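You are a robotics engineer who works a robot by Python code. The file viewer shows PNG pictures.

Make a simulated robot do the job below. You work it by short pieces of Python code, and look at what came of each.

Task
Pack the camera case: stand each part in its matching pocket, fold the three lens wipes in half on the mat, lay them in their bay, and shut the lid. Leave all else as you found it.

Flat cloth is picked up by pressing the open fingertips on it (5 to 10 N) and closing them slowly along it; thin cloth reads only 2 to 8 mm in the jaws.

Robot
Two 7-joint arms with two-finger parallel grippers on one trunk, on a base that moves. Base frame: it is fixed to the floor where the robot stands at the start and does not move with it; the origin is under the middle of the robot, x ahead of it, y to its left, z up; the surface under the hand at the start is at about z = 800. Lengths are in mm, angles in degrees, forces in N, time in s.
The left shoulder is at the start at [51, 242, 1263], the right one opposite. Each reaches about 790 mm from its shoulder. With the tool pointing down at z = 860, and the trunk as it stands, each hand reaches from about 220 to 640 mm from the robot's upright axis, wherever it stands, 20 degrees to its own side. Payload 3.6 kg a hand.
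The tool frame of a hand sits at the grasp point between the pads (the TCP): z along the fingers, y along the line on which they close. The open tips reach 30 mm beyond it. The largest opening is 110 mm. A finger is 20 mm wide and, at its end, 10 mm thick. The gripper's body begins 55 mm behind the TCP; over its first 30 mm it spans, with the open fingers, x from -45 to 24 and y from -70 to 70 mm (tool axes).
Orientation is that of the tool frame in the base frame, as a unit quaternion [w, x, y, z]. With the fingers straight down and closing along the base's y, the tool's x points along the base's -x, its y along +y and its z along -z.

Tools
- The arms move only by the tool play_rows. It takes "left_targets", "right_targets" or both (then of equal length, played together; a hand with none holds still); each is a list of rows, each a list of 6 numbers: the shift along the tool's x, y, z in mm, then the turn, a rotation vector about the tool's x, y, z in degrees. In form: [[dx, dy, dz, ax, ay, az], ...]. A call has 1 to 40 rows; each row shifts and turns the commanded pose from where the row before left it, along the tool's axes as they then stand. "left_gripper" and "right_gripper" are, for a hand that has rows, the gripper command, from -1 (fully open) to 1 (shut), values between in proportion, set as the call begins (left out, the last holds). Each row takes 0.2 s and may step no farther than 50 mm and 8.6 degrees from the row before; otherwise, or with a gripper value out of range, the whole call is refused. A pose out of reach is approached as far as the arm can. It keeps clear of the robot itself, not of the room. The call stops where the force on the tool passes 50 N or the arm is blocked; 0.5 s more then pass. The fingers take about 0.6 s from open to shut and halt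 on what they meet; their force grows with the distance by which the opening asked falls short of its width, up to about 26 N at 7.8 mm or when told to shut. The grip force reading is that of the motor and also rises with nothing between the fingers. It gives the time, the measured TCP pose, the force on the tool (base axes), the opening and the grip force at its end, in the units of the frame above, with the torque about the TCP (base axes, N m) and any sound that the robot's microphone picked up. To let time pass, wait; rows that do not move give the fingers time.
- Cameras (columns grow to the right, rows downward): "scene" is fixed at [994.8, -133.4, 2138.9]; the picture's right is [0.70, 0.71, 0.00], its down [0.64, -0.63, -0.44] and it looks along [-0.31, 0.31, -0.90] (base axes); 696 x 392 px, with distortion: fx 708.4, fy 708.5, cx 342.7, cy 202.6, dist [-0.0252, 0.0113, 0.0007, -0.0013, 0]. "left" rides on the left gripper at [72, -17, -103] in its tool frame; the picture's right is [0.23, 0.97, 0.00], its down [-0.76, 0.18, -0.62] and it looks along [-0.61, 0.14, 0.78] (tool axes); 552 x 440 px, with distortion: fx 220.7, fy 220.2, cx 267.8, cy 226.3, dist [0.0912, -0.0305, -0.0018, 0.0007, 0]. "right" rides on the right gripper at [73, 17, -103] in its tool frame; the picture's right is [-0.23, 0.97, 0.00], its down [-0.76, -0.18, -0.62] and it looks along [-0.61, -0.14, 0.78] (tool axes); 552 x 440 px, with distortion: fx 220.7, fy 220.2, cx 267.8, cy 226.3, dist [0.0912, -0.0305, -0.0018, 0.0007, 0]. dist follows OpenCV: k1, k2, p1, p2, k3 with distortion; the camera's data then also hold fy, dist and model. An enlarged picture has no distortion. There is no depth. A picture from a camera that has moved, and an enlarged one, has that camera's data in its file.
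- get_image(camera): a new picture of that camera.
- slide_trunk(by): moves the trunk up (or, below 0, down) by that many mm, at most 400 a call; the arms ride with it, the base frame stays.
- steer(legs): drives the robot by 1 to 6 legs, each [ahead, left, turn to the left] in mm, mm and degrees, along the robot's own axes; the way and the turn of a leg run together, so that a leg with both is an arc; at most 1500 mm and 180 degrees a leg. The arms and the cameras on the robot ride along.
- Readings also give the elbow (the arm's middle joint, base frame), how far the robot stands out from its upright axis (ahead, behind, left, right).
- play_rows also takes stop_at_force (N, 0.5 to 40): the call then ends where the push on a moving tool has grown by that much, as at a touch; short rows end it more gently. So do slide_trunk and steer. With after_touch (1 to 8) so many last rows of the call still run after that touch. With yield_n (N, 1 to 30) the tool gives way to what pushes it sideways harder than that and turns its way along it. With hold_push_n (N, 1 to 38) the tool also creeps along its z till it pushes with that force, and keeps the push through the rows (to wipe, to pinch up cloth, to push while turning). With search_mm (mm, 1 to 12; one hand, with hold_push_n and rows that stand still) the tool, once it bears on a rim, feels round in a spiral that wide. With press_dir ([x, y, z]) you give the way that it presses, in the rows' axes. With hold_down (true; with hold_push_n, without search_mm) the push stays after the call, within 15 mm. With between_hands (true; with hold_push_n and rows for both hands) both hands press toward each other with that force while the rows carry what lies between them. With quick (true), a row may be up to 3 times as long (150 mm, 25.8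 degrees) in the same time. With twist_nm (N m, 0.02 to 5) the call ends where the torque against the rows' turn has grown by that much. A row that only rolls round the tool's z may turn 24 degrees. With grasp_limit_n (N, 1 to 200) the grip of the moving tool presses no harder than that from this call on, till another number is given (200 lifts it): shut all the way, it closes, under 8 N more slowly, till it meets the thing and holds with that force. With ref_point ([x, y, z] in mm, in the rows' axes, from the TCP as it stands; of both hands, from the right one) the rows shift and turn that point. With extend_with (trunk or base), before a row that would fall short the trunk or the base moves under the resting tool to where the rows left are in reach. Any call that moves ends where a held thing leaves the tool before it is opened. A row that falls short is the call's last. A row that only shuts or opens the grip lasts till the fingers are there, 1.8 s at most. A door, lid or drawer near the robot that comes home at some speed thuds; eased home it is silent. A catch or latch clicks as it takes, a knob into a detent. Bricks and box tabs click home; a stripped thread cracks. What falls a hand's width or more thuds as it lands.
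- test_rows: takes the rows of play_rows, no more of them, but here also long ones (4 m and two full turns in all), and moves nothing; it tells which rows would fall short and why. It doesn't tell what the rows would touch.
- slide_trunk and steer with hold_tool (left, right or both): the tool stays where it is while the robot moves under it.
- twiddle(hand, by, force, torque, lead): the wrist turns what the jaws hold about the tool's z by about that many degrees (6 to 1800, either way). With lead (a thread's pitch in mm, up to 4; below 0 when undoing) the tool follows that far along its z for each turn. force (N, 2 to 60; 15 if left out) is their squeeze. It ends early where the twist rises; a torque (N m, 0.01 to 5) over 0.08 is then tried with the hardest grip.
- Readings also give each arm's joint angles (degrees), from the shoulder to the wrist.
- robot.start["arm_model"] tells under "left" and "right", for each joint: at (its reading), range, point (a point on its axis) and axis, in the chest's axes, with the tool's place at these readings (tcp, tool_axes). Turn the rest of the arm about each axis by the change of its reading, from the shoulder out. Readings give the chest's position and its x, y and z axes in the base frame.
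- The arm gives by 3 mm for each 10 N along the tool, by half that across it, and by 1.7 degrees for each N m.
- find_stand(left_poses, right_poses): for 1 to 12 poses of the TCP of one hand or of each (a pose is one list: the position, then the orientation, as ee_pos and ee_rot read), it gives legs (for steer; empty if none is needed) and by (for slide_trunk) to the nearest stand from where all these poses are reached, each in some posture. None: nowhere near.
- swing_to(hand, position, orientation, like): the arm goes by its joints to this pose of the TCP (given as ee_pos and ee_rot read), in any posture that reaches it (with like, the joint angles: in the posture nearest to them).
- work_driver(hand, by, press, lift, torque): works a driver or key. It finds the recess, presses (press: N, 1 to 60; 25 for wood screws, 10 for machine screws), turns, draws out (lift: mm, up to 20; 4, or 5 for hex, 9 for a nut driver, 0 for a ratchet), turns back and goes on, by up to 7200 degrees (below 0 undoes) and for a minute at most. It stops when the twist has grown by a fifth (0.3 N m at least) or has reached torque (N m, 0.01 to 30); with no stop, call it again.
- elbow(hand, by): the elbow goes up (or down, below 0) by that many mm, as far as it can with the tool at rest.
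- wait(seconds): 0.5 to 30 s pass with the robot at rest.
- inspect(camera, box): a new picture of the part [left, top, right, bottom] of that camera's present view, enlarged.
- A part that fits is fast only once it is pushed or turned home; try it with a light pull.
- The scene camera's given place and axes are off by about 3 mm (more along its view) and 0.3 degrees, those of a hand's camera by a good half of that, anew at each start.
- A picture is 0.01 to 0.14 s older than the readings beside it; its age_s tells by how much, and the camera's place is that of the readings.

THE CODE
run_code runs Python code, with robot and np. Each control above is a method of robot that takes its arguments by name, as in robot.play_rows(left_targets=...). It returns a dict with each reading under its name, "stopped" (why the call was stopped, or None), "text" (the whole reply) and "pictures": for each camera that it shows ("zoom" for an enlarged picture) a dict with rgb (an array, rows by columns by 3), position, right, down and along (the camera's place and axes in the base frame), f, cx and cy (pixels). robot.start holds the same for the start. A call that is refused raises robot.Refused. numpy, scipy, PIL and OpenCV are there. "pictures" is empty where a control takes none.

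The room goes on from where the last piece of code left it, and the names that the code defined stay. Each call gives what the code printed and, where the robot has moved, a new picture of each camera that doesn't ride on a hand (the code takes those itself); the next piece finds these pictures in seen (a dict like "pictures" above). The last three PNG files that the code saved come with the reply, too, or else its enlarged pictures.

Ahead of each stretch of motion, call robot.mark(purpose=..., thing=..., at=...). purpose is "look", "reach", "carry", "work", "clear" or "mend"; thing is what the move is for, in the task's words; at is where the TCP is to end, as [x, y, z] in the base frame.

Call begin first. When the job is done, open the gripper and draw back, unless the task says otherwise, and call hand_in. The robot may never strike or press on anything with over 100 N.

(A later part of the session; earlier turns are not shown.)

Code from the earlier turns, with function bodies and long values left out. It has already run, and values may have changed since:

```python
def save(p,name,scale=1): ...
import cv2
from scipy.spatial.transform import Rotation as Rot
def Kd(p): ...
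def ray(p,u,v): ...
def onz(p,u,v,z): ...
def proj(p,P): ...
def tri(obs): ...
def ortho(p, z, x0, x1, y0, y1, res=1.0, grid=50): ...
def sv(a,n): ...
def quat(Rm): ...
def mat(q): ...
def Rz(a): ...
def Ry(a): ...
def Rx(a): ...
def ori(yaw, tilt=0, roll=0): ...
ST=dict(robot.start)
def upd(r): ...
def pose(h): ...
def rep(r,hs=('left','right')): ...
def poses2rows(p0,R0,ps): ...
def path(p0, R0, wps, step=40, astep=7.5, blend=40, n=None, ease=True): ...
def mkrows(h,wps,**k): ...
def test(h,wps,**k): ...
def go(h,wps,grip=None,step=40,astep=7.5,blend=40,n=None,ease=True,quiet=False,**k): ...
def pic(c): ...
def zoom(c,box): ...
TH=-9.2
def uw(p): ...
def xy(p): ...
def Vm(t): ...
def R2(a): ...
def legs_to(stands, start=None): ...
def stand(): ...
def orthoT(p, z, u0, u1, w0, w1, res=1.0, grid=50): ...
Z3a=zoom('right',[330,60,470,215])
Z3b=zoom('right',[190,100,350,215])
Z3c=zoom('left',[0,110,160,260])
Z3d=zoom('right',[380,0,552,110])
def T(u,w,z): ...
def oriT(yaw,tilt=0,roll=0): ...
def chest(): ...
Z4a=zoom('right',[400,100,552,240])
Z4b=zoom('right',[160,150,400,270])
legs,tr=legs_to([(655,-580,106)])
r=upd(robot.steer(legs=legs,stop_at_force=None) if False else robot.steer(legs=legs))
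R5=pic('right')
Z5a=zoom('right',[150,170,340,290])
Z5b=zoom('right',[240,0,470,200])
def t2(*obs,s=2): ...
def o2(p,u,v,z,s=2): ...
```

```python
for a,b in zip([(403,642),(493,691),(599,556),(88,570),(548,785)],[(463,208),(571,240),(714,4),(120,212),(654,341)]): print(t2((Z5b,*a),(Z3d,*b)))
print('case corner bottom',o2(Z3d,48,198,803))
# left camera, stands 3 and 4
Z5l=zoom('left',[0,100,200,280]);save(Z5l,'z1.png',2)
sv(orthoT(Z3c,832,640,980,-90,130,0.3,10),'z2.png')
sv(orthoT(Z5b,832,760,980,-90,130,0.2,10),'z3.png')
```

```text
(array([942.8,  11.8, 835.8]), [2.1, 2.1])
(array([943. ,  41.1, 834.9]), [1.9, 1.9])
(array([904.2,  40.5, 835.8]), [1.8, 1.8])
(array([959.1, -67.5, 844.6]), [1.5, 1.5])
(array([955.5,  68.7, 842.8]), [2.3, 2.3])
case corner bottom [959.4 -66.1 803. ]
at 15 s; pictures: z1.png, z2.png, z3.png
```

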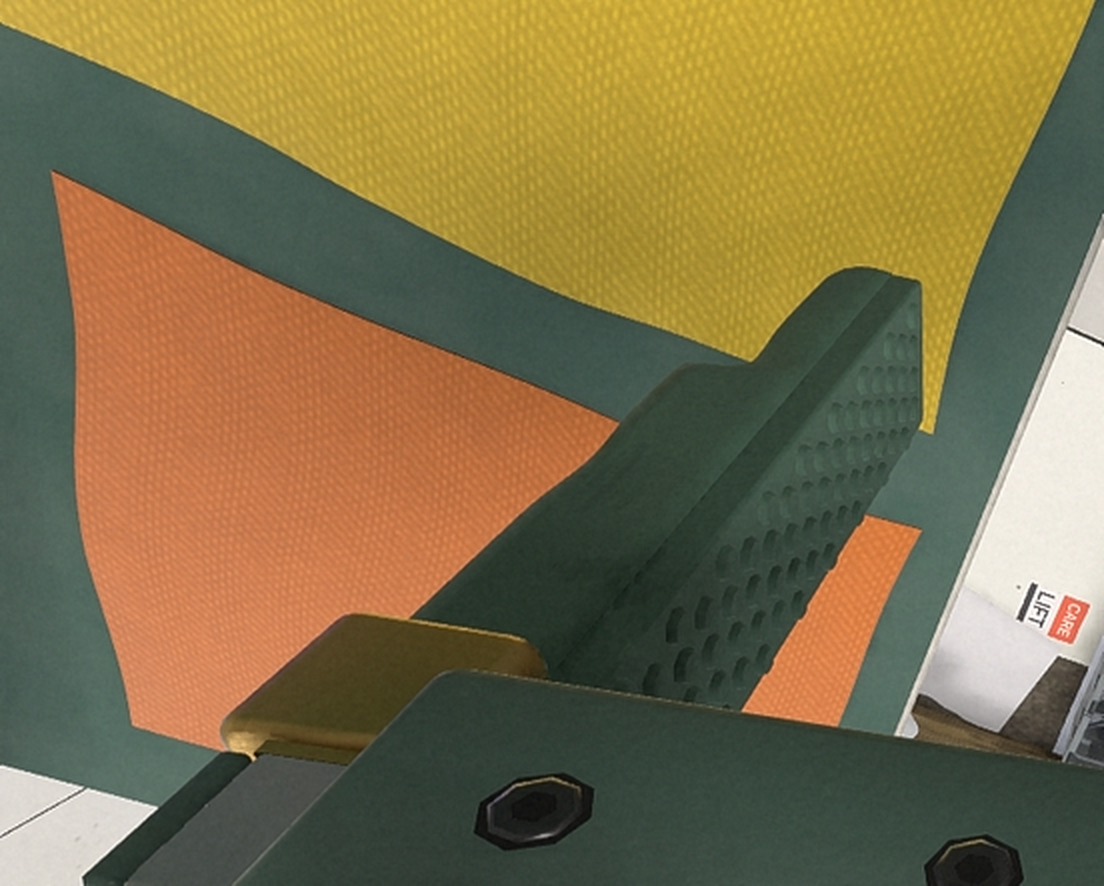

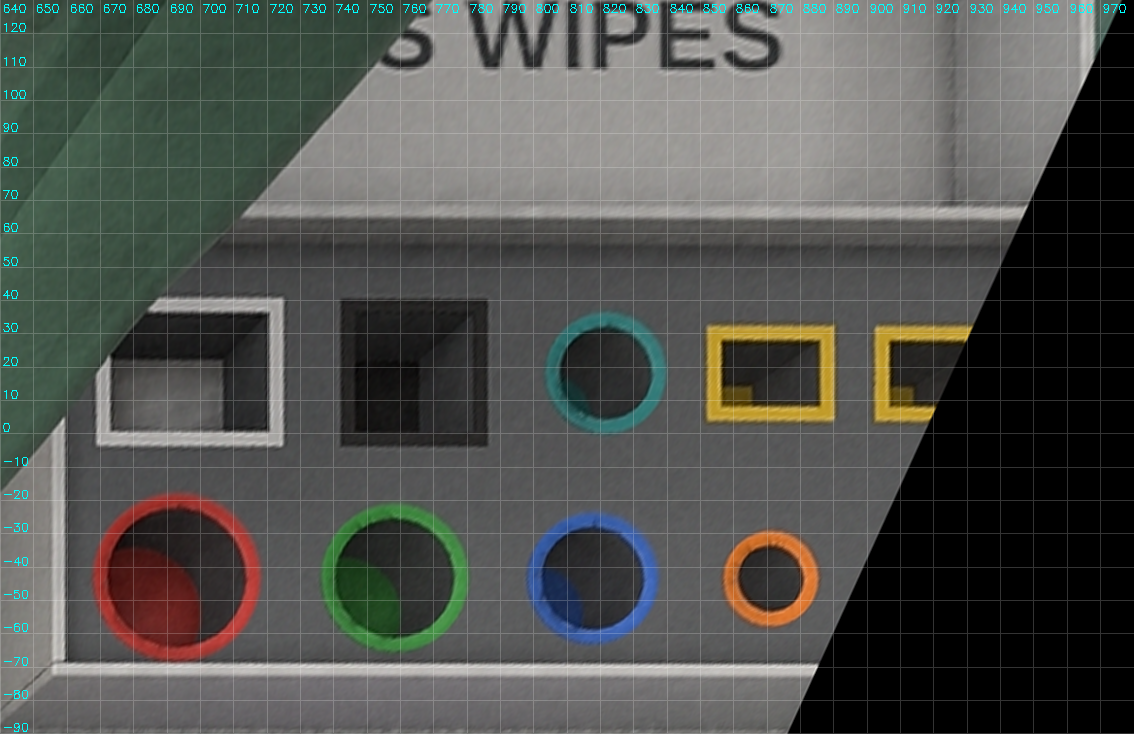

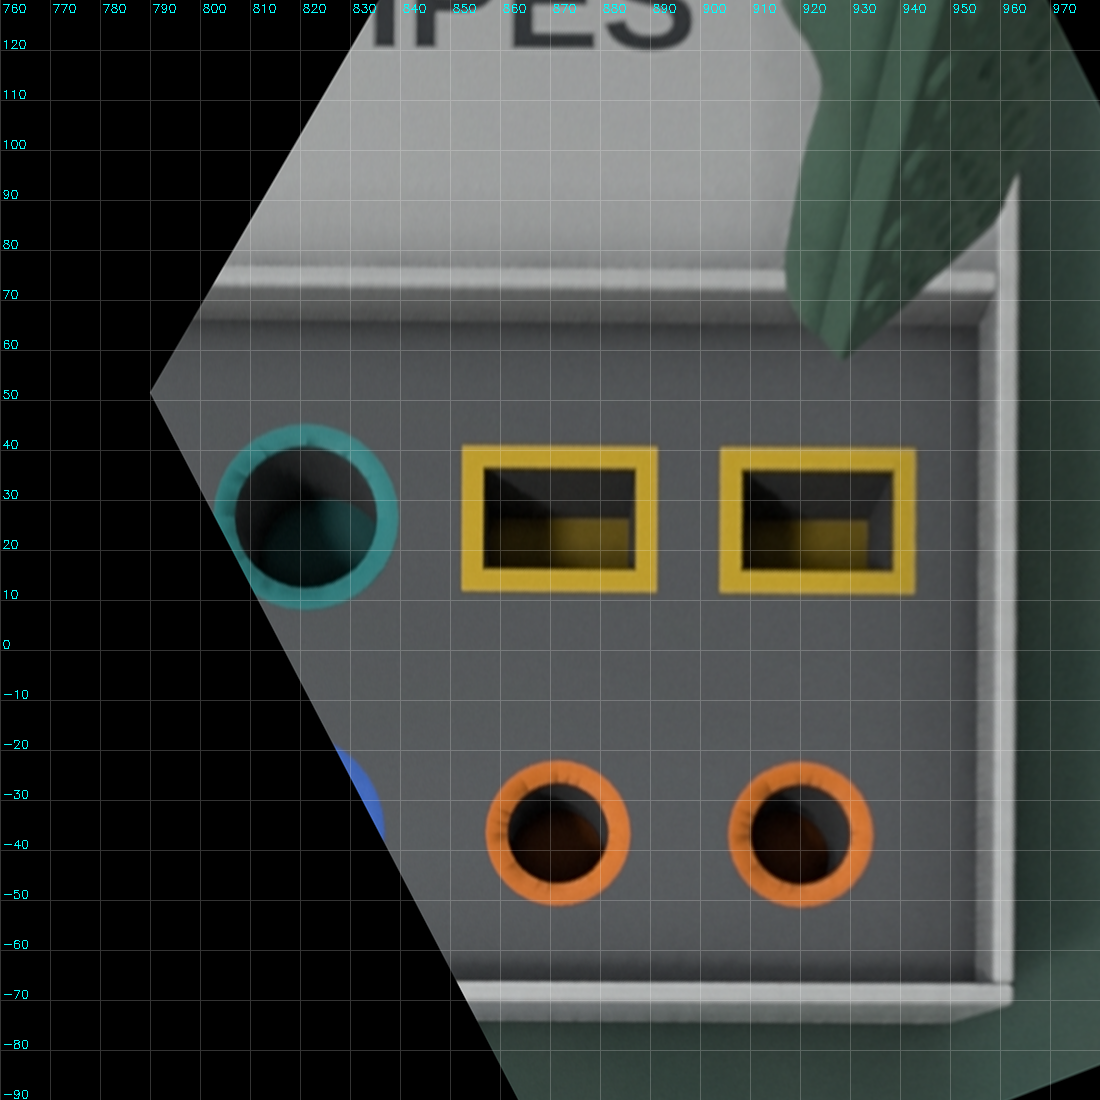

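```python
from scipy.optimize import least_squares
AM=robot.start['arm_model']
def fk(h,q,chest=None,full=False):
    m=AM[h];Rm=np.eye(3);t=np.zeros(3);pts=[]
    for i in range(7):
        a=np.array(m['axis'][i]);a/=np.linalg.norm(a);p=np.array(m['point'][i])
        pts.append(Rm@p+t)
        Ri=Rot.from_rotvec(a*np.radians(q[i]-m['at'][i])).as_matrix()
        t=t+Rm@(p-Ri@p);Rm=Rm@Ri
    p=Rm@np.array(m['tcp'])+t;Rt=Rm@np.array(m['tool_axes']).T
    c,A=chest if chest is not None else (np.array(ST['chest position']),np.array(ST['chest axes']).T)
    if full: return A@p+c,A@Rt,np.array([A@x+c for x in pts])
    return A@p+c,A@Rt
for h in('left','right'):
    p,Rt,pts=fk(h,ST[h+'_joint angles'],full=True);print(p-pose(h)[0],np.degrees(Rot.from_matrix(Rt.T@pose(h)[1]).magnitude()),np.round(uw(pts[[1,3,5]])))
def ik(h,p,Rt,q0,chest=None,wq=0.02):
    lo,hi=np.array(AM[h]['range']).T
    q0=np.clip(np.array(q0,float),lo+1.1,hi-1.1)
    def f(q):
        a,b=fk(h,q,chest);return np.concatenate([a-p,3*Rot.from_matrix(b.T@Rt).as_rotvec(degrees=True),wq*(q-q0)])
    s=least_squares(f,q0,bounds=(lo+1,hi-1),max_nfev=60)
    e=f(s.x);return s.x,np.linalg.norm(e[:3]),np.linalg.norm(e[3:6])/3
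def chain(h,ps,start=None):
    p0,R0_=pose(h);r=robot.test_rows(**{h+'_targets':poses2rows(p0,R0_,ps)});return r['text']
for nm,pos in [('camP',(697,26,870)),('redP',(693,-37,875)),('yelP',(923,26,875)),('cube',(1112,103,865)),('red',(1222,14,870)),('OB',(1238,-130,870)),('OA',(1158,-318,870)),('grn',(960,-255,870))]:
    out=[]
    for tilt in(0,15):
        s=''
        for yaw in(-45,-20,0,30,60,90,120):
            t=chain('right',[(T(*pos),oriT(yaw,tilt))]);s+=f' {yaw}:'+('ok' if t.startswith('every') else 'X')
        out.append(s)
    print(nm,'|'.join(out))
```

```text
[ -2.28214976  19.53369318 -12.79607802] 0.9702991716143339 [[ 385. -517. 1072.]
 [  88. -453. 1149.]
 [ 274. -238. 1202.]]
[ -1.86097739  18.52296322 -13.21980804] 1.0321404860329653 [[ 850. -386. 1072.]
 [1127. -240. 1087.]
 [ 925.  -48. 1165.]]
camP  -45:ok -20:ok 0:ok 30:ok 60:ok 90:ok 120:ok| -45:ok -20:ok 0:ok 30:ok 60:ok 90:ok 120:ok
redP  -45:ok -20:ok 0:ok 30:ok 60:ok 90:ok 120:ok| -45:ok -20:ok 0:ok 30:ok 60:ok 90:ok 120:ok
yelP  -45:ok -20:ok 0:ok 30:ok 60:ok 90:ok 120:X| -45:ok -20:ok 0:ok 30:ok 60:ok 90:ok 120:X
cube  -45:ok -20:ok 0:ok 30:ok 60:X 90:X 120:X| -45:ok -20:ok 0:ok 30:ok 60:ok 90:X 120:X
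red  -45:ok -20:ok 0:ok 30:ok 60:X 90:X 120:X| -45:ok -20:ok 0:ok 30:ok 60:ok 90:X 120:X
OB  -45:ok -20:ok 0:ok 30:ok 60:X 90:X 120:X| -45:ok -20:ok 0:ok 30:ok 60:ok 90:X 120:X
OA  -45:ok -20:ok 0:ok 30:ok 60:ok 90:X 120:X| -45:ok -20:ok 0:ok 30:ok 60:X 90:X 120:X
grn  -45:X -20:X 0:X 30:X 60:X 90:X 120:X| -45:X -20:X 0:X 30:X 60:X 90:X 120:X
at 15 s; pictures: scene
```

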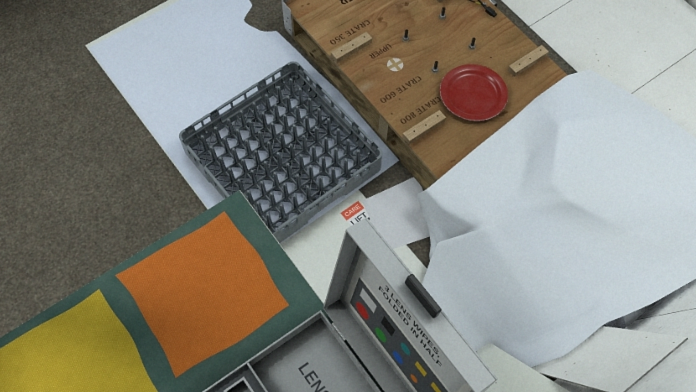

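```python
def toolcam(p,h):
    # camera data in the tool frame
    tp,Rt=pose(h);q=dict(p)
    q['position']=Rt.T@(np.array(p['position'])-tp)
    for k in('right','down','along'): q[k]=Rt.T@np.array(p[k])
    return q
def plane_view(p,o,a,b,ar,br,res=0.2,grid=10):
    # image with right = a, down = b
    As=np.arange(ar[0],ar[1],res);Bs=np.arange(br[0],br[1],res);B,A=np.meshgrid(Bs,As,indexing='ij')
    P=np.array(o)+A[...,None]*np.array(a)+B[...,None]*np.array(b)
    q=proj(p,P.reshape(-1,3)).reshape(A.shape+(2,)).astype(np.float32)
    im=np.ascontiguousarray(cv2.remap(np.asarray(p['rgb']).astype(np.uint8),q[...,0],q[...,1],cv2.INTER_CUBIC));ov=im.copy()
    for g in range(int(np.ceil(br[0]/grid))*grid,int(br[1]),grid):
        r=int(round((g-br[0])/res));cv2.line(ov,(0,r),(im.shape[1],r),(255,255,255),1)
        for x in(im,ov):cv2.putText(x,str(g),(2,r-2),0,0.4,(0,255,255),1)
    for g in range(int(np.ceil(ar[0]/grid))*grid,int(ar[1]),grid):
        c=int(round((g-ar[0])/res));cv2.line(ov,(c,0),(c,im.shape[0]),(255,255,255),1)
        for x in(im,ov):cv2.putText(x,str(g),(c+2,12),0,0.4,(0,255,255),1)
    return cv2.addWeighted(im,0.8,ov,0.2,0)
tc=toolcam(R5,'right');print({k:np.round(tc[k],4) for k in('position','right','down','along')})
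sv(plane_view(tc,[10,0,0],[0,1,0],[0,0,1],(-100,100),(-60,50),0.18),'z1.png')
Zf=zoom('right',[330,130,470,260]);tcz=toolcam(Zf,'right')
sv(plane_view(tcz,[0,55,0],[1,0,0],[0,0,1],(-30,30),(-60,50),0.15),'z2.png')
```

```text
{'position': array([  73.0845,   15.9648, -102.7293]), 'right': array([-0.227 ,  0.9739, -0.0015]), 'down': array([-0.7613, -0.1783, -0.6234]), 'along': array([-0.6074, -0.1404,  0.7818])}
at 15 s; pictures: z1.png, z2.png
```

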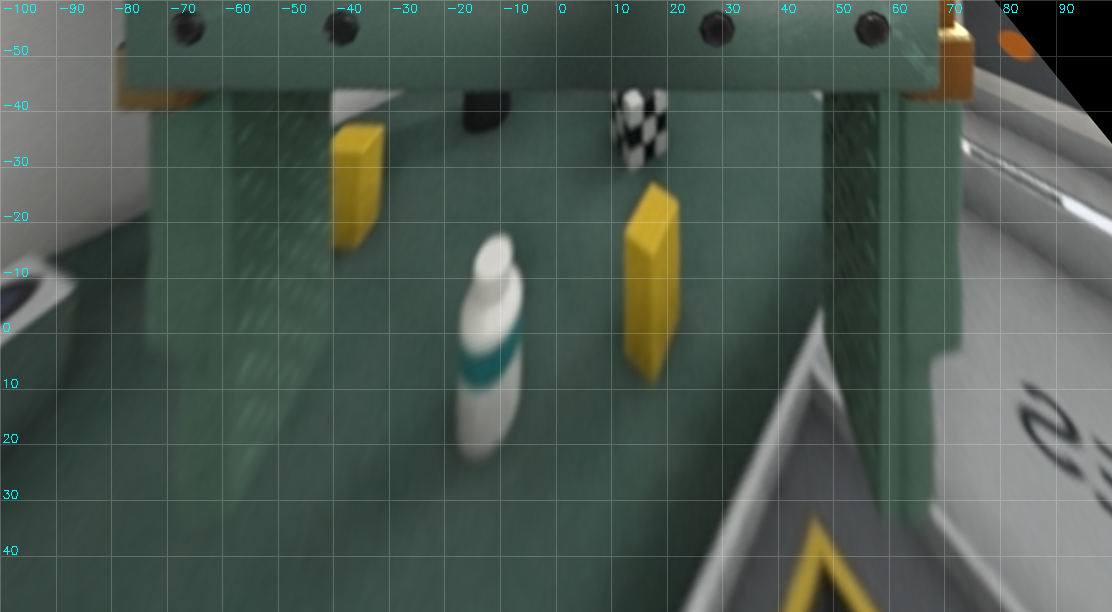

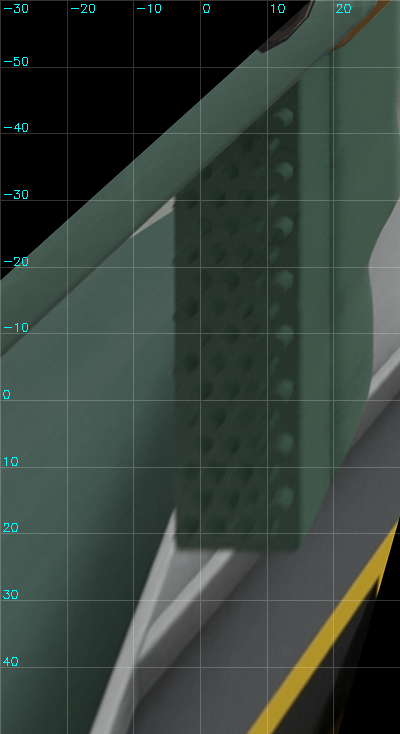

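```python
from scipy.ndimage import map_coordinates,gaussian_filter
from scipy.spatial import ConvexHull
def circ(r,z,n=48): a=np.linspace(0,2*np.pi,n,endpoint=False);return np.stack([r*np.cos(a),r*np.sin(a),np.full(n,float(z))],1)
def rect(a,b,z): return np.array([[a/2,b/2,z],[-a/2,b/2,z],[-a/2,-b/2,z],[a/2,-b/2,z]],float)
def place(V,u,w,z,yaw=0): return xy(V@Rz(yaw).T+[u,w,z])
def hull_samples(q,sp=4):
    H=q[ConvexHull(q).vertices];E=np.roll(H,-1,0)-H;Ln=np.linalg.norm(E,axis=1);N=np.stack([E[:,1],-E[:,0]],1)/Ln[:,None]
    cs=np.concatenate([[0],np.cumsum(Ln)]);ss=np.arange(sp/2,cs[-1],sp);i=np.searchsorted(cs,ss,side='right')-1
    t=ss-cs[i];P=H[i]+E[i]*(t/Ln[i])[:,None]
    sharp=np.abs(np.cross(N,np.roll(N,1,0)))>0.35
    ok=~((sharp[i]&(t<4))|(np.roll(sharp,-1)[i]&(Ln[i]-t<4)))
    return P[ok],N[i][ok]
def hull_dist(q,pts):
    eq=ConvexHull(q).equations;return (pts@eq[:,:2].T+eq[:,2]).max(1)
def hand_polys(p):
    # occluding hulls of the own gripper, in the picture
    if 'tool' not in p: return []
    tp,Rt,op=p['tool'];out=[]
    def box(x,y,z): return np.array([[a,b,c] for a in x for b in y for c in z],float)
    for s in(1,-1):
        out.append(box((-11,11.5),(s*(op/2+0.5),s*(op/2+14)),(-55,33)));out.append(box((-11,12),(s*(op/2+1),s*(op/2+19)),(-55,6)))
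    out.append(box((-20,22),(-70,70),(-75,-53)))
    return [proj(p,b@Rt.T+tp) for b in out]
def fitm(model,x0,pics,R=(14,8,4,3),draw=None,prior=None,minc=4,occl=None):
    # model(x) -> list of convex vertex sets (base frame); their outlines are fitted to colour edges
    x=np.array(x0,float);ims=[gaussian_filter(np.asarray(p['rgb']).astype(float),(0.8,0.8,0)) for p in pics]
    for rr in R:
        data=[]
        for p,im in zip(pics,ims):
            polys=hand_polys(p)+([proj(p,V) for V in occl(x)] if occl else []);qs=[proj(p,V) for V in model(x)]
            for k,q in enumerate(qs):
                P,N=hull_samples(q);ok=(P[:,0]>rr)&(P[:,1]>rr)&(P[:,0]<im.shape[1]-rr-1)&(P[:,1]<im.shape[0]-rr-1)
                for po in polys: ok&=hull_dist(po,P)>2
                P,N=P[ok],N[ok]
                if len(P)==0: continue
                ts=np.arange(-rr-1,rr+1.01,0.5);X=P[:,None]+N[:,None]*ts[None,:,None]
                c=np.stack([map_coordinates(im[...,j],[X[...,1],X[...,0]],order=1,mode='nearest') for j in range(3)],-1)
                g=np.linalg.norm(c[:,2:]-c[:,:-2],axis=-1);tt=ts[1:-1];gw=g*np.exp(-0.5*(tt/rr)**2)
                j=np.clip(gw.argmax(1),1,len(tt)-2);ii=np.arange(len(P));a,b,cc=g[ii,j-1],g[ii,j],g[ii,j+1]
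                off=tt[j]+0.5*np.clip((a-cc)/(2*(a-2*b+cc)-1e-9),-1,1);ok=b>minc
                if ok.any(): data.append((p,k,(P+N*off[:,None])[ok]))
        def f(x):
            Vs=model(x);res=[hull_dist(proj(p,Vs[k]),pts) for p,k,pts in data]
            if prior is not None: res.append((x-np.array(x0))*np.array(prior))
            return np.concatenate(res)
        s=least_squares(f,x,loss='cauchy',f_scale=max(0.7,rr/6),diff_step=None,x_scale=1.0);x=s.x
    e=f(x)
    if draw:
        tiles=[]
        for p in pics:
            sc=2;im=cv2.resize(np.asarray(p['rgb']).astype(np.uint8),None,fx=sc,fy=sc,interpolation=cv2.INTER_CUBIC);allq=[]
            for V in model(x):
                q=proj(p,V);H=(q[ConvexHull(q).vertices]+.5)*sc-.5;cv2.polylines(im,[(H*16).astype(np.int32)],True,(255,0,255),1,cv2.LINE_AA,4);allq.append(H)
            allq=np.concatenate(allq);a=np.clip(allq.min(0)-50,0,[im.shape[1]-60,im.shape[0]-60]).astype(int);b=np.clip(allq.max(0)+50,60,[im.shape[1],im.shape[0]]).astype(int)
            tiles.append(im[a[1]:b[1],a[0]:b[0]])
        TILES.extend(tiles)
    return x,round(float(np.median(np.abs(e))),2),len(e)
TILES=[]
def show(name='f.png',W=1400):
    rows=[[]];wd=0
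    for t in TILES:
        if wd+t.shape[1]>W and rows[-1]: rows.append([]);wd=0
        rows[-1].append(t);wd+=t.shape[1]
    Hh=sum(max(t.shape[0] for t in r) for r in rows);Ww=max(sum(t.shape[1] for t in r) for r in rows)
    im=np.zeros((Hh,Ww,3),np.uint8);y=0
    for r in rows:
        x=0
        for t in r: im[y:y+t.shape[0],x:x+t.shape[1]]=t;x+=t.shape[1]
        y+=max(t.shape[0] for t in r)
    sv(im,name);TILES.clear()
import warnings;warnings.filterwarnings('ignore')
def boxV(a,b,h): return np.concatenate([rect(a,b,0),rect(a,b,h)])
def cylV(d,h): return np.concatenate([circ(d/2,0),circ(d/2,h)])
print('YA',fitm(lambda x:[place(boxV(*x[4:]),*x[:4])],[1028.5,45,803,73,28,18,53],[Z3a,Z4a],draw=1))
print('YB',fitm(lambda x:[place(boxV(*x[4:]),*x[:4])],[1192,-75,803,135,28,18,53],[Z3a,Z4b],draw=1))
print('cube',fitm(lambda x:[place(boxV(x[4],x[4],x[5]),*x[:4])],[1112,103,803,8,34,46],[Z3a,Z4a],draw=1))
print('cam',fitm(lambda x:[place(rect(x[4],x[5],0),*x[:4])],[1204,-206,849,-33,46,34],[Z3b,Z4b],draw=1))
show()
```

```text
YA (array([1028.8440777 ,   44.92399147,  803.50527115,   73.61515516,
         28.07201142,   17.91001846,   54.45139869]), 0.24, 178)
YB (array([1191.31972175,  -76.66850829,  802.21168078,  132.68846355,
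         28.22144742,   17.32974289,   55.27115208]), 0.3, 95)
cube (array([1112.12074993,  104.41508222,  803.00568438,    9.68608831,
         33.23670682,   45.24138434]), 0.35, 166)
cam (array([1204.88419359, -205.97152108,  847.59933936,  -33.78929564,
         46.12912924,   34.37031777]), 0.24, 103)
at 15 s; pictures: f.png
```

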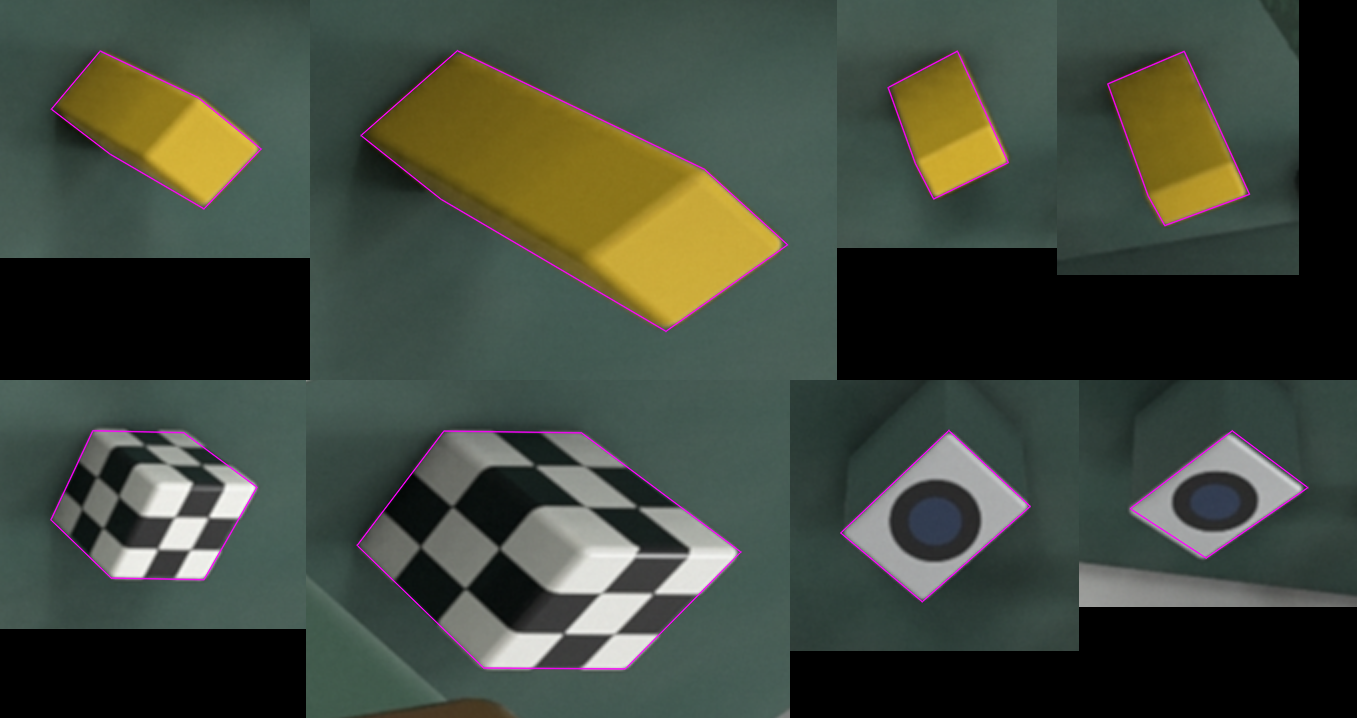

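```python
def g_of(op): return float(np.clip(1-2*op/110,-1,1))
CAMT={}
def camnow(h):
    if h not in CAMT: CAMT[h]=toolcam(pic(h),h)
    c=CAMT[h];tp,Rt=pose(h);q=dict(c);q['position']=tp+Rt@c['position']
    for k in('right','down','along'): q[k]=Rt@c[k]
    return q
def shot(h,P,hw=70):
    q=proj(camnow(h),P)[0];hh=hw*0.8
    cx=np.clip(q[0],hw,552-hw);cy=np.clip(q[1],hh,440-hh)
    z=zoom(h,[cx-hw,cy-hh,cx+hw,cy+hh]);z['tool']=pose(h)+(ST[h+'_opening'],);return z
def wide(h):
    z=pic(h);z['tool']=pose(h)+(ST[h+'_opening'],);return z
def tcpT(h='right'):
    p,Rt=pose(h);return np.round(uw(p),1),round(float(np.degrees(np.arctan2(Rt[1,1],Rt[0,1]))-90-TH+180)%360-180,1)
ZT=803.
robot.mark(purpose='reach',thing='yellow block',at=list(T(1028.5,43,872)))
r=go('right',[(T(1028.5,43,912),oriT(-16.4))],grip=g_of(52));print(tcpT())
A=shot('right',T(1028.5,43,830),55);W=wide('right');save(W,'r.png',2)
print(fitm(lambda x:[place(boxV(28,18,55),*x)],[1028.5,43,803,73.6],[A],draw=1,R=(20,10,5,3)))
print(fitm(lambda x:[place(boxV(28,18,55),x[0],x[1],ZT,x[2])],[1028.5,43,73.6],[A],draw=1,R=(20,10,5,3)))
show()
```

```text
t 17.6 stopped None
right [1022.6 -123.5  912.1] z [-0.004  0.001 -1.   ] y [ 0.429  0.903 -0.001] F [-0.1, 0.0, 0.0] open 52.5 grip 0.0 q [99.9, 77.4, -80.0, 85.3, -130.4, 116.8, -89.5]
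(array([1029.2,   41.6,  912.1]), -16.2)
(array([1028.34530402,   42.57365844,  802.07274773,   73.28036651]), 0.31, 187)
(array([1028.01177086,   42.71373647,   72.99042281]), 0.67, 188)
at 18 s; pictures: scene, r.png, f.png
```

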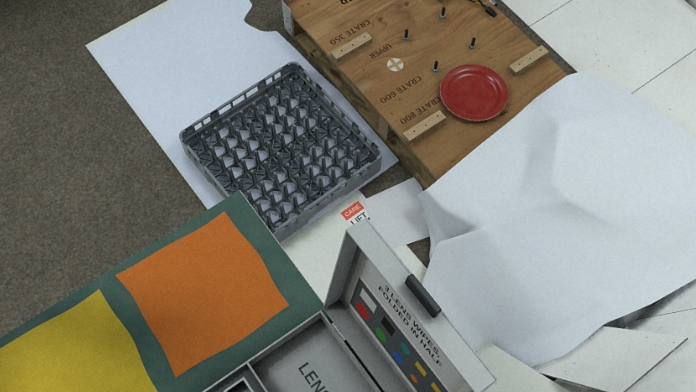

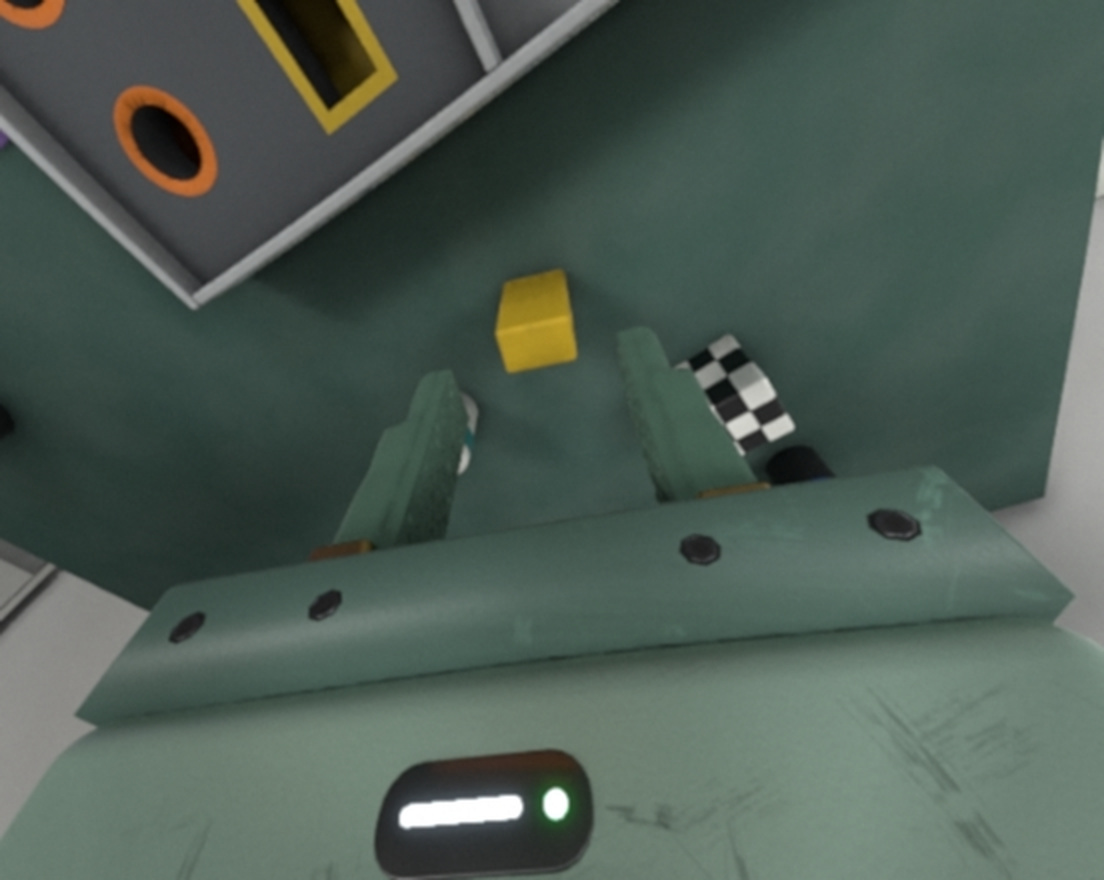

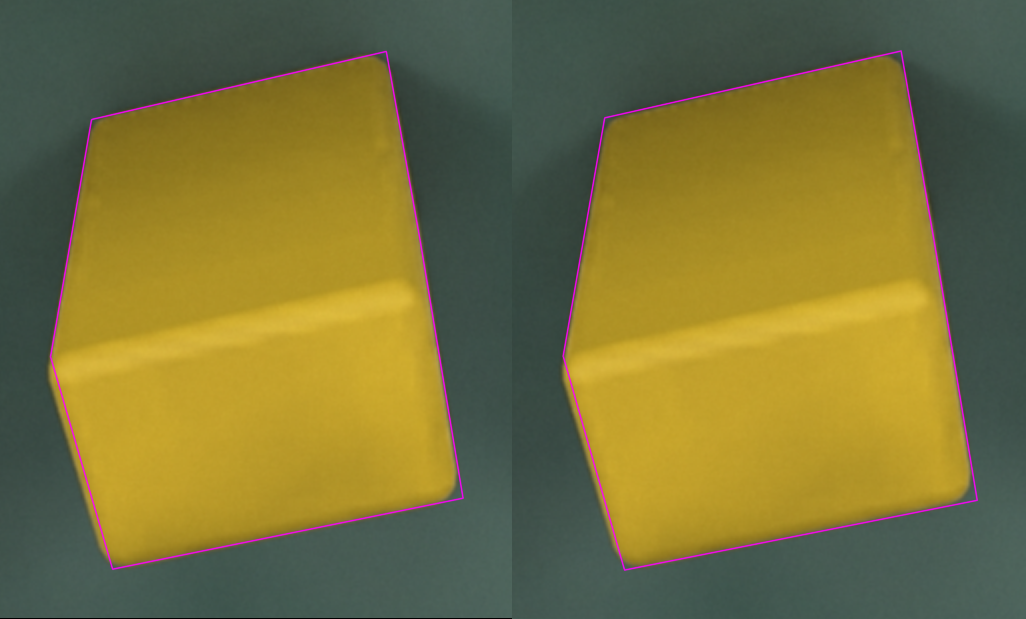

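```python
_sp=np.array([[np.cos(a)*np.cos(b),np.sin(a)*np.cos(b),np.sin(b)] for a in np.radians([0,30,60,90]) for b in np.radians([0,30,60])]+[[0,0,1]])
def rboxV(a,b,h,r=1.5):
    return np.concatenate([(np.array([a/2-r,b/2-r,h/2-r])+r*_sp)*[i,j,k]+[0,0,h/2] for i in(1,-1) for j in(1,-1) for k in(1,-1)])
for rr in(1.0,1.5,2.0):
    print(rr,fitm(lambda x:[place(rboxV(28,18,55,rr),*x)],[1028.3,42.6,802,73.3],[A],R=(8,4,3)))
print(fitm(lambda x:[place(rboxV(x[3],x[4],x[5],1.5),x[0],x[1],ZT,x[2])],[1028.3,42.6,73.3,28,18,55],[A],R=(8,4,3),draw=1))
Zb=zoom('right',[360,205,440,260]);save(Zb,'z1.png');print('blue near base',o2(W,795,448,ZT))
robot.mark(purpose='reach',thing='yellow block',at=list(T(1028.3,42.6,872)))
r=go('right',[(T(1028.3,42.6,872),oriT(-16.7))],step=25);print(tcpT())
B0=shot('right',T(1028.3,42.6,830),75)
def grip(h,op,**k):
    r=upd(robot.play_rows(**{h+'_targets':[[0]*6],h+'_gripper':g_of(op)},**k));return r
r=grip('right',0);rep(r,('right',));print(tcpT())
B1=shot('right',T(1028.3,42.6,830),75)
for B in(B0,B1): print(fitm(lambda x:[place(rboxV(28,18,55),*x)],[1028.3,42.6,802,73.3],[B],R=(14,8,4,3),draw=1))
show();save(B1,'z2.png',2)
```

```text
1.0 (array([1027.22329003,   42.92237607,  805.16756876,   73.3430471 ]), 0.36, 190)
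1.5 (array([1026.75611596,   43.10862086,  806.51125151,   73.31610488]), 0.31, 186)
2.0 (array([1026.45729036,   43.25523187,  807.48390289,   73.11071244]), 0.47, 184)
(array([1027.44279797,   42.75285311,   73.43005964,   28.16769483,
         17.57306311,   57.45100381]), 0.15, 185)
blue near base [1182.4  130.5  803. ]
t 18.7 stopped None
right [1022.2 -121.4  871.8] z [-0.004  0.001 -1.   ] y [ 0.435  0.901 -0.001] F [0.0, 0.0, 0.1] open 52.5 grip 0.1 q [94.0, 77.0, -79.9, 84.9, -127.0, 108.4, -84.8]
(array([1028.5,   43.6,  871.8]), -16.6)
t 19.5 stopped None
right [1022.4 -121.5  871.8] z [-0.001 -0.004 -1.   ] y [ 0.435  0.901 -0.004] F [-0.1, 0.0, 0.2] open 27.0 grip 26.3 q [94.1, 76.8, -80.1, 84.7, -127.3, 108.9, -85.0]
(array([1028.7,   43.5,  871.8]), -16.6)
(array([1027.15208413,   42.81309726,  805.92254148,   73.08601775]), 0.47, 172)
(array([1027.20166251,   45.23048157,  807.3630697 ,   73.158755  ]), 0.16, 99)
at 19 s; pictures: scene, z1.png, f.png, z2.png
```

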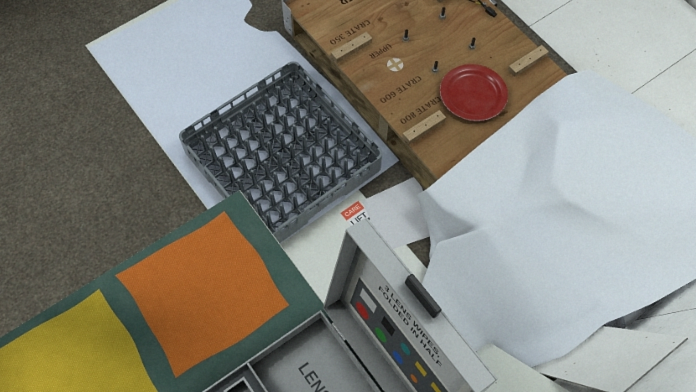

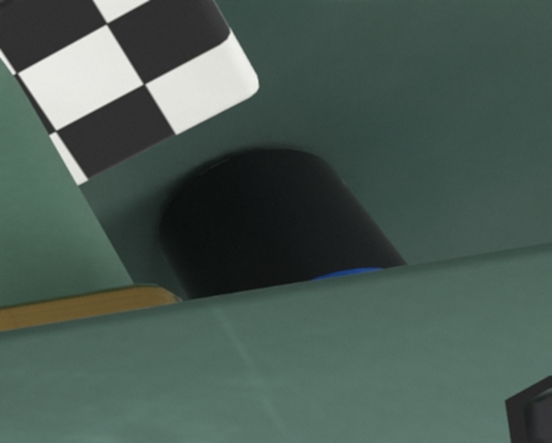

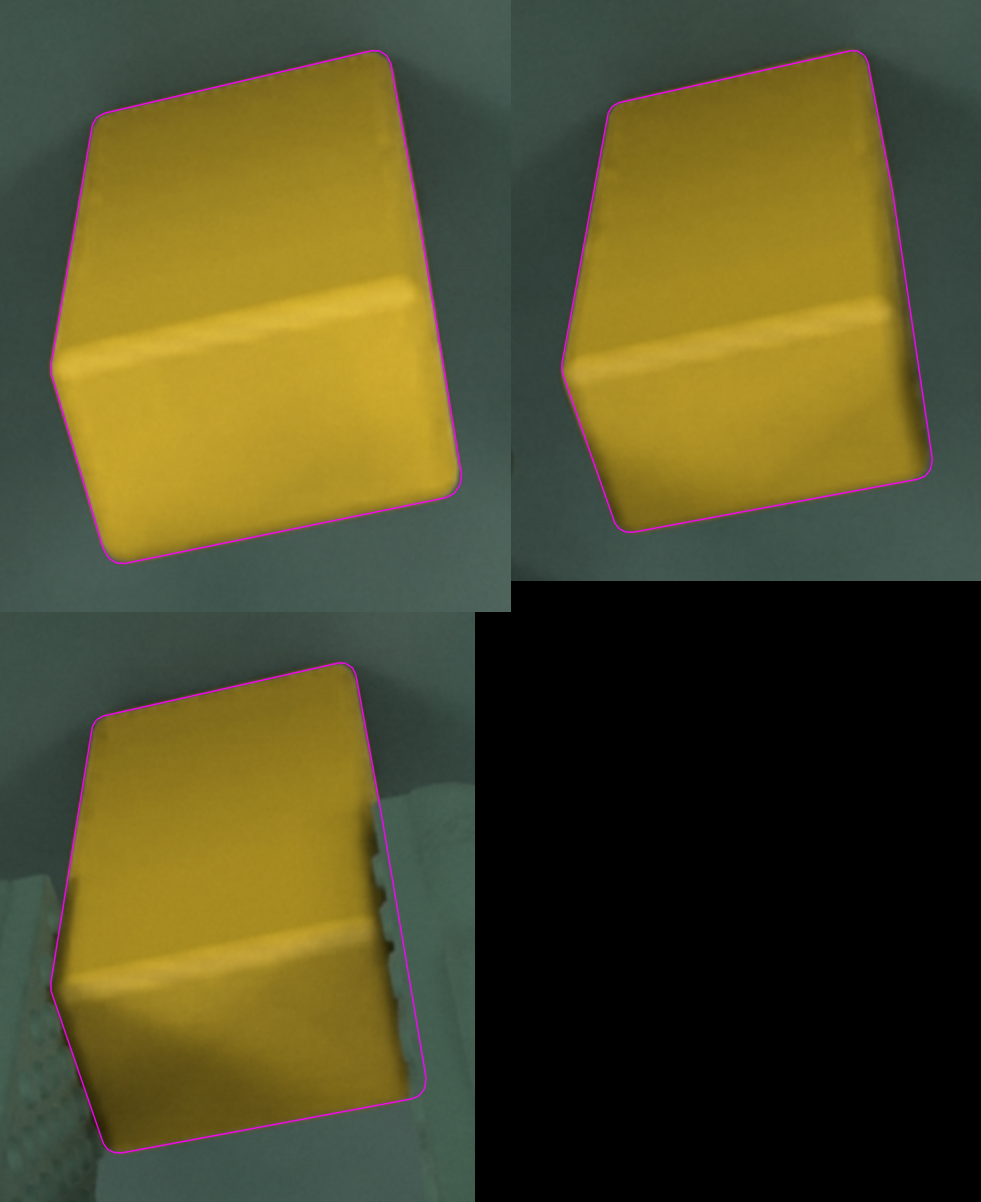

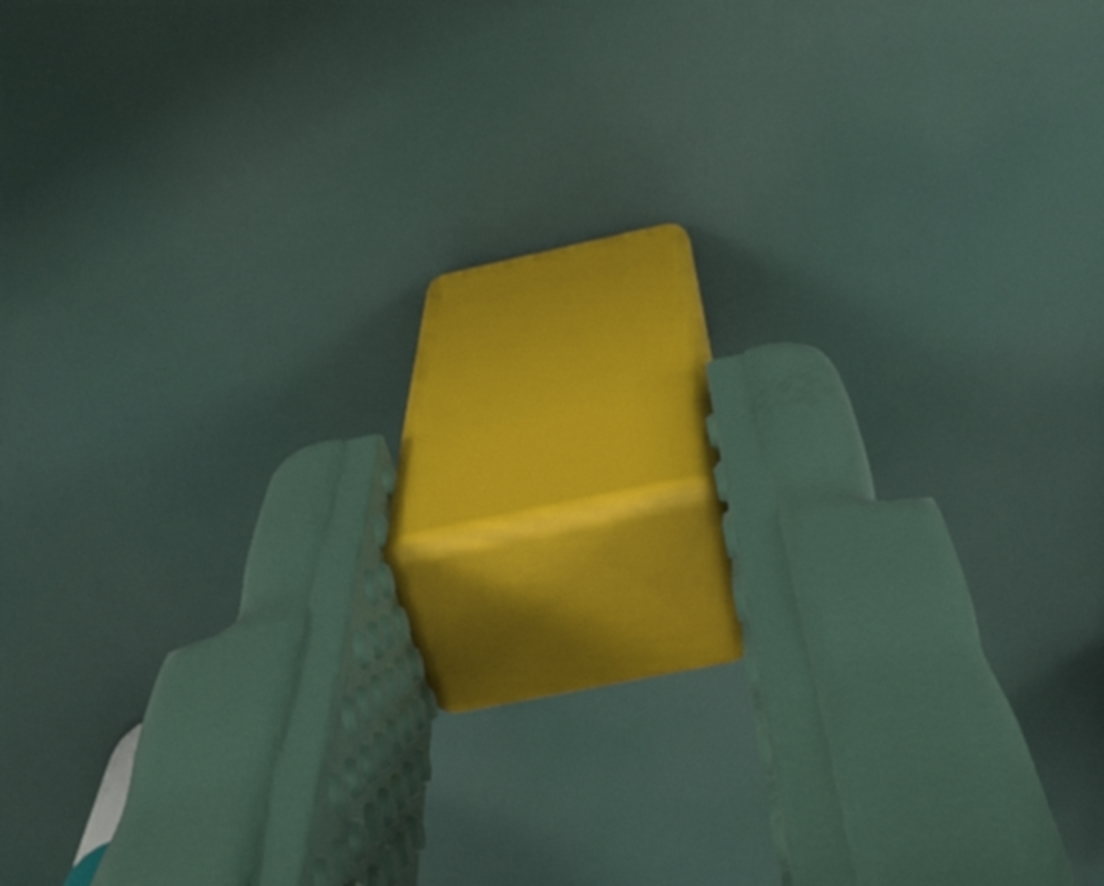

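```python
print(fitm(lambda x:[place(rboxV(x[4],x[5],x[6],1.5),*x[:4])],[1027.3,42.8,805,73.3,28,18,55],[A,B0],R=(8,4,3)))
print(fitm(lambda x:[place(rboxV(28,18,x[4],1.5),*x[:4])],[1027.3,42.8,805,73.3,55],[A,B0],R=(8,4,3)))
robot.mark(purpose='carry',thing='yellow block',at=list(T(871.5,26,877)))
r=go('right',[(T(1028.5,43.5,935),None),(T(871.5,26,935),oriT(-90)),(T(871.5,26,914),None)],step=35,blend=30);print(tcpT())
C=shot('right',T(871.5,20,845),110);save(C,'z2.png',2)
```

```text
(array([1026.61822139,   43.15326456,  806.2944777 ,   73.42641177,
         27.72826204,   17.52550984,   55.94515253]), 0.31, 355)
(array([1027.00840286,   42.97247982,  805.75811998,   73.1301174 ,
         55.39523321]), 0.5, 356)
t 22.7 stopped None
right [ 864.1 -113.   913.7] z [ 0.002  0.007 -1.   ] y [ 0.986 -0.166  0.001] F [0.3, 0.1, -0.3] open 27.0 grip 26.0 q [93.1, 63.8, -70.3, 99.6, -137.1, 123.9, 7.3]
(array([871.1,  26.6, 913.7]), -90.4)
at 23 s; pictures: scene, z2.png
```

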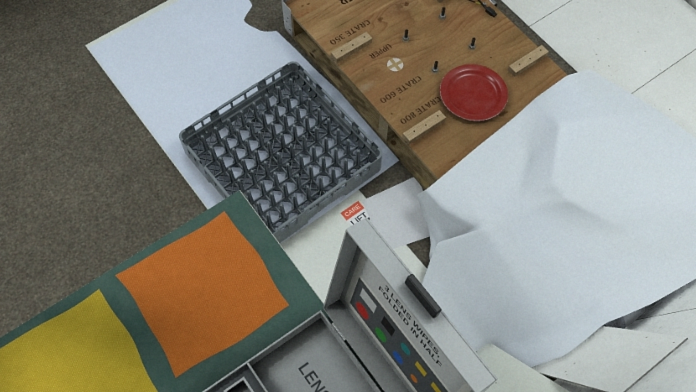

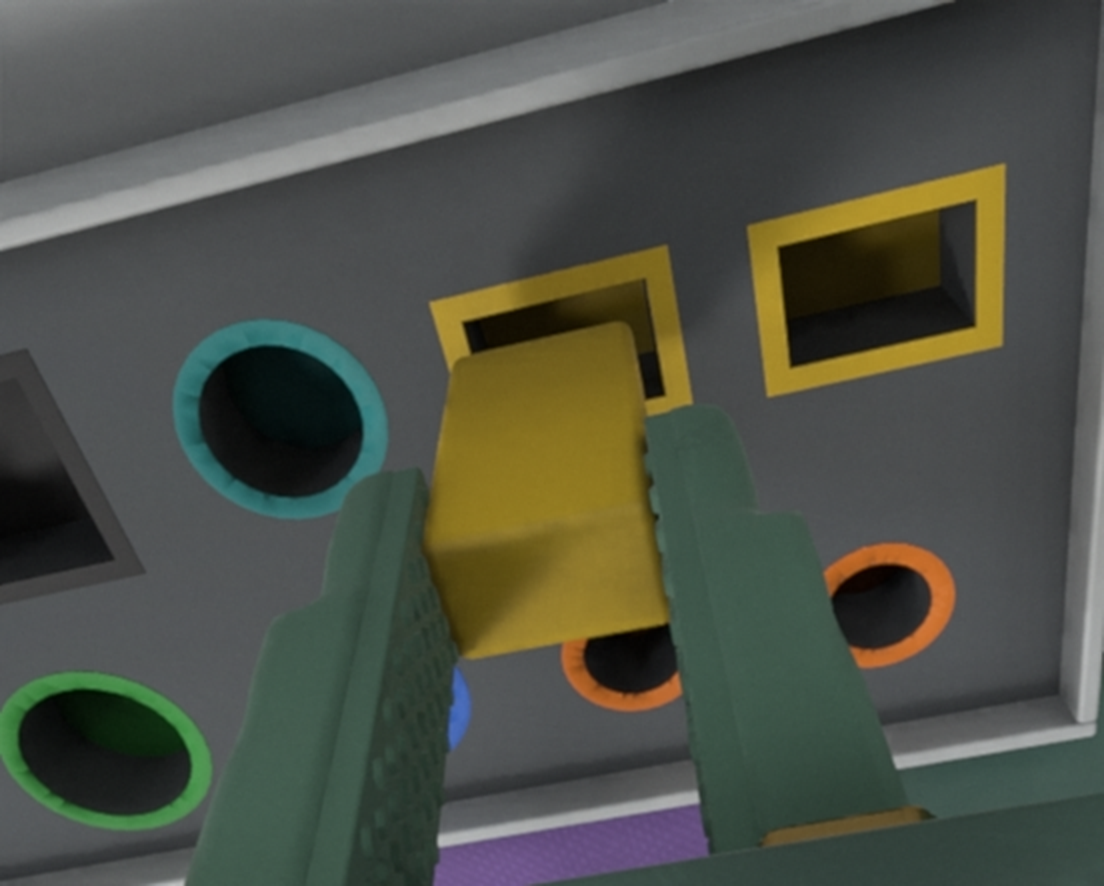

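```python
PK={'red':[693,-36.5,42],'green':[758.5,-36.5,36],'blue':[817.7,-36.5,31],'o1':[871.5,-36.5,20],'o2':[919.5,-36.5,20],
    'white':[697,25.5,48,36],'black':[764.3,25.5,36,36],'teal':[821.7,25.5,28],'y1':[871.5,25.5,30,20],'y2':[922.5,25.5,30,20]}
def ringV(k,add,P=None):
    P=PK[k] if P is None else P
    V=circ(P[2]/2+add,0,64) if len(P)==3 else rect(P[2]+2*add,P[3]+2*add,0)
    return V+[P[0],P[1],0]
PC=np.array([810,-5,0.])
def plate(keys,x,adds=(4,0)): return [place(ringV(k,a)-PC,PC[0]+x[0],PC[1]+x[1],x[2],x[3]) for k in keys for a in adds]
def pocket_at(k,x): return uw(place(np.array([[PK[k][0],PK[k][1],0.]])-PC,PC[0]+x[0],PC[1]+x[1],x[2],x[3]))[0]
def one_ring(k,p,z,init,occl=None,R=(10,5,3)):
    P0=list(PK[k]);P0[0]+=init[0];P0[1]+=init[1]
    x,e,n=fitm(lambda x:[xy(ringV(k,a,list(x[1:]))+[0,0,z]) for a in(x[0],0)],[4]+P0,[p],R=R,occl=occl,draw=1)
    print(k,np.round(x,2),e,n);return x
for k in['teal','y1','y2','o1','o2']: one_ring(k,Z5b,836,(0,0))
for k in['red','green','blue','o1','black','teal','y1','white']: one_ring(k,Z3c,829,(2,-4),R=(8,4,3))
show()
sv(orthoT(C,836,730,970,-80,90,0.2,10),'z1.png')
```

```text
teal [  4.27 821.86  24.7   27.89] 0.1 148
y1 [  4.37 871.79  24.33  29.84  19.92] 0.14 136
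y2 [  4.43 922.61  23.97  29.74  19.83] 0.09 106
o1 [  4.36 871.49 -37.53  19.78] 0.07 110
o2 [  4.41 919.26 -37.82  19.67] 0.07 89
red [  0.   694.8  -41.44  42.05] 0.07 92
green [ -0.   760.65 -41.56  36.05] 0.08 82
blue [ -0.   820.38 -41.67  31.03] 0.1 74
o1 [-1.0000e-02  8.7417e+02 -4.1730e+01  1.9890e+01] 0.12 48
black [ -0.   766.54  20.45  44.48  44.53] 0.07 100
teal [  0.   824.34  20.29  28.07] 0.09 60
y1 [  0.   874.22  20.28  29.79  20.02] 0.04 56
white [  4.2  698.84  18.54  48.02  31.96] 0.08 92
at 23 s; pictures: f.png, z1.png
```

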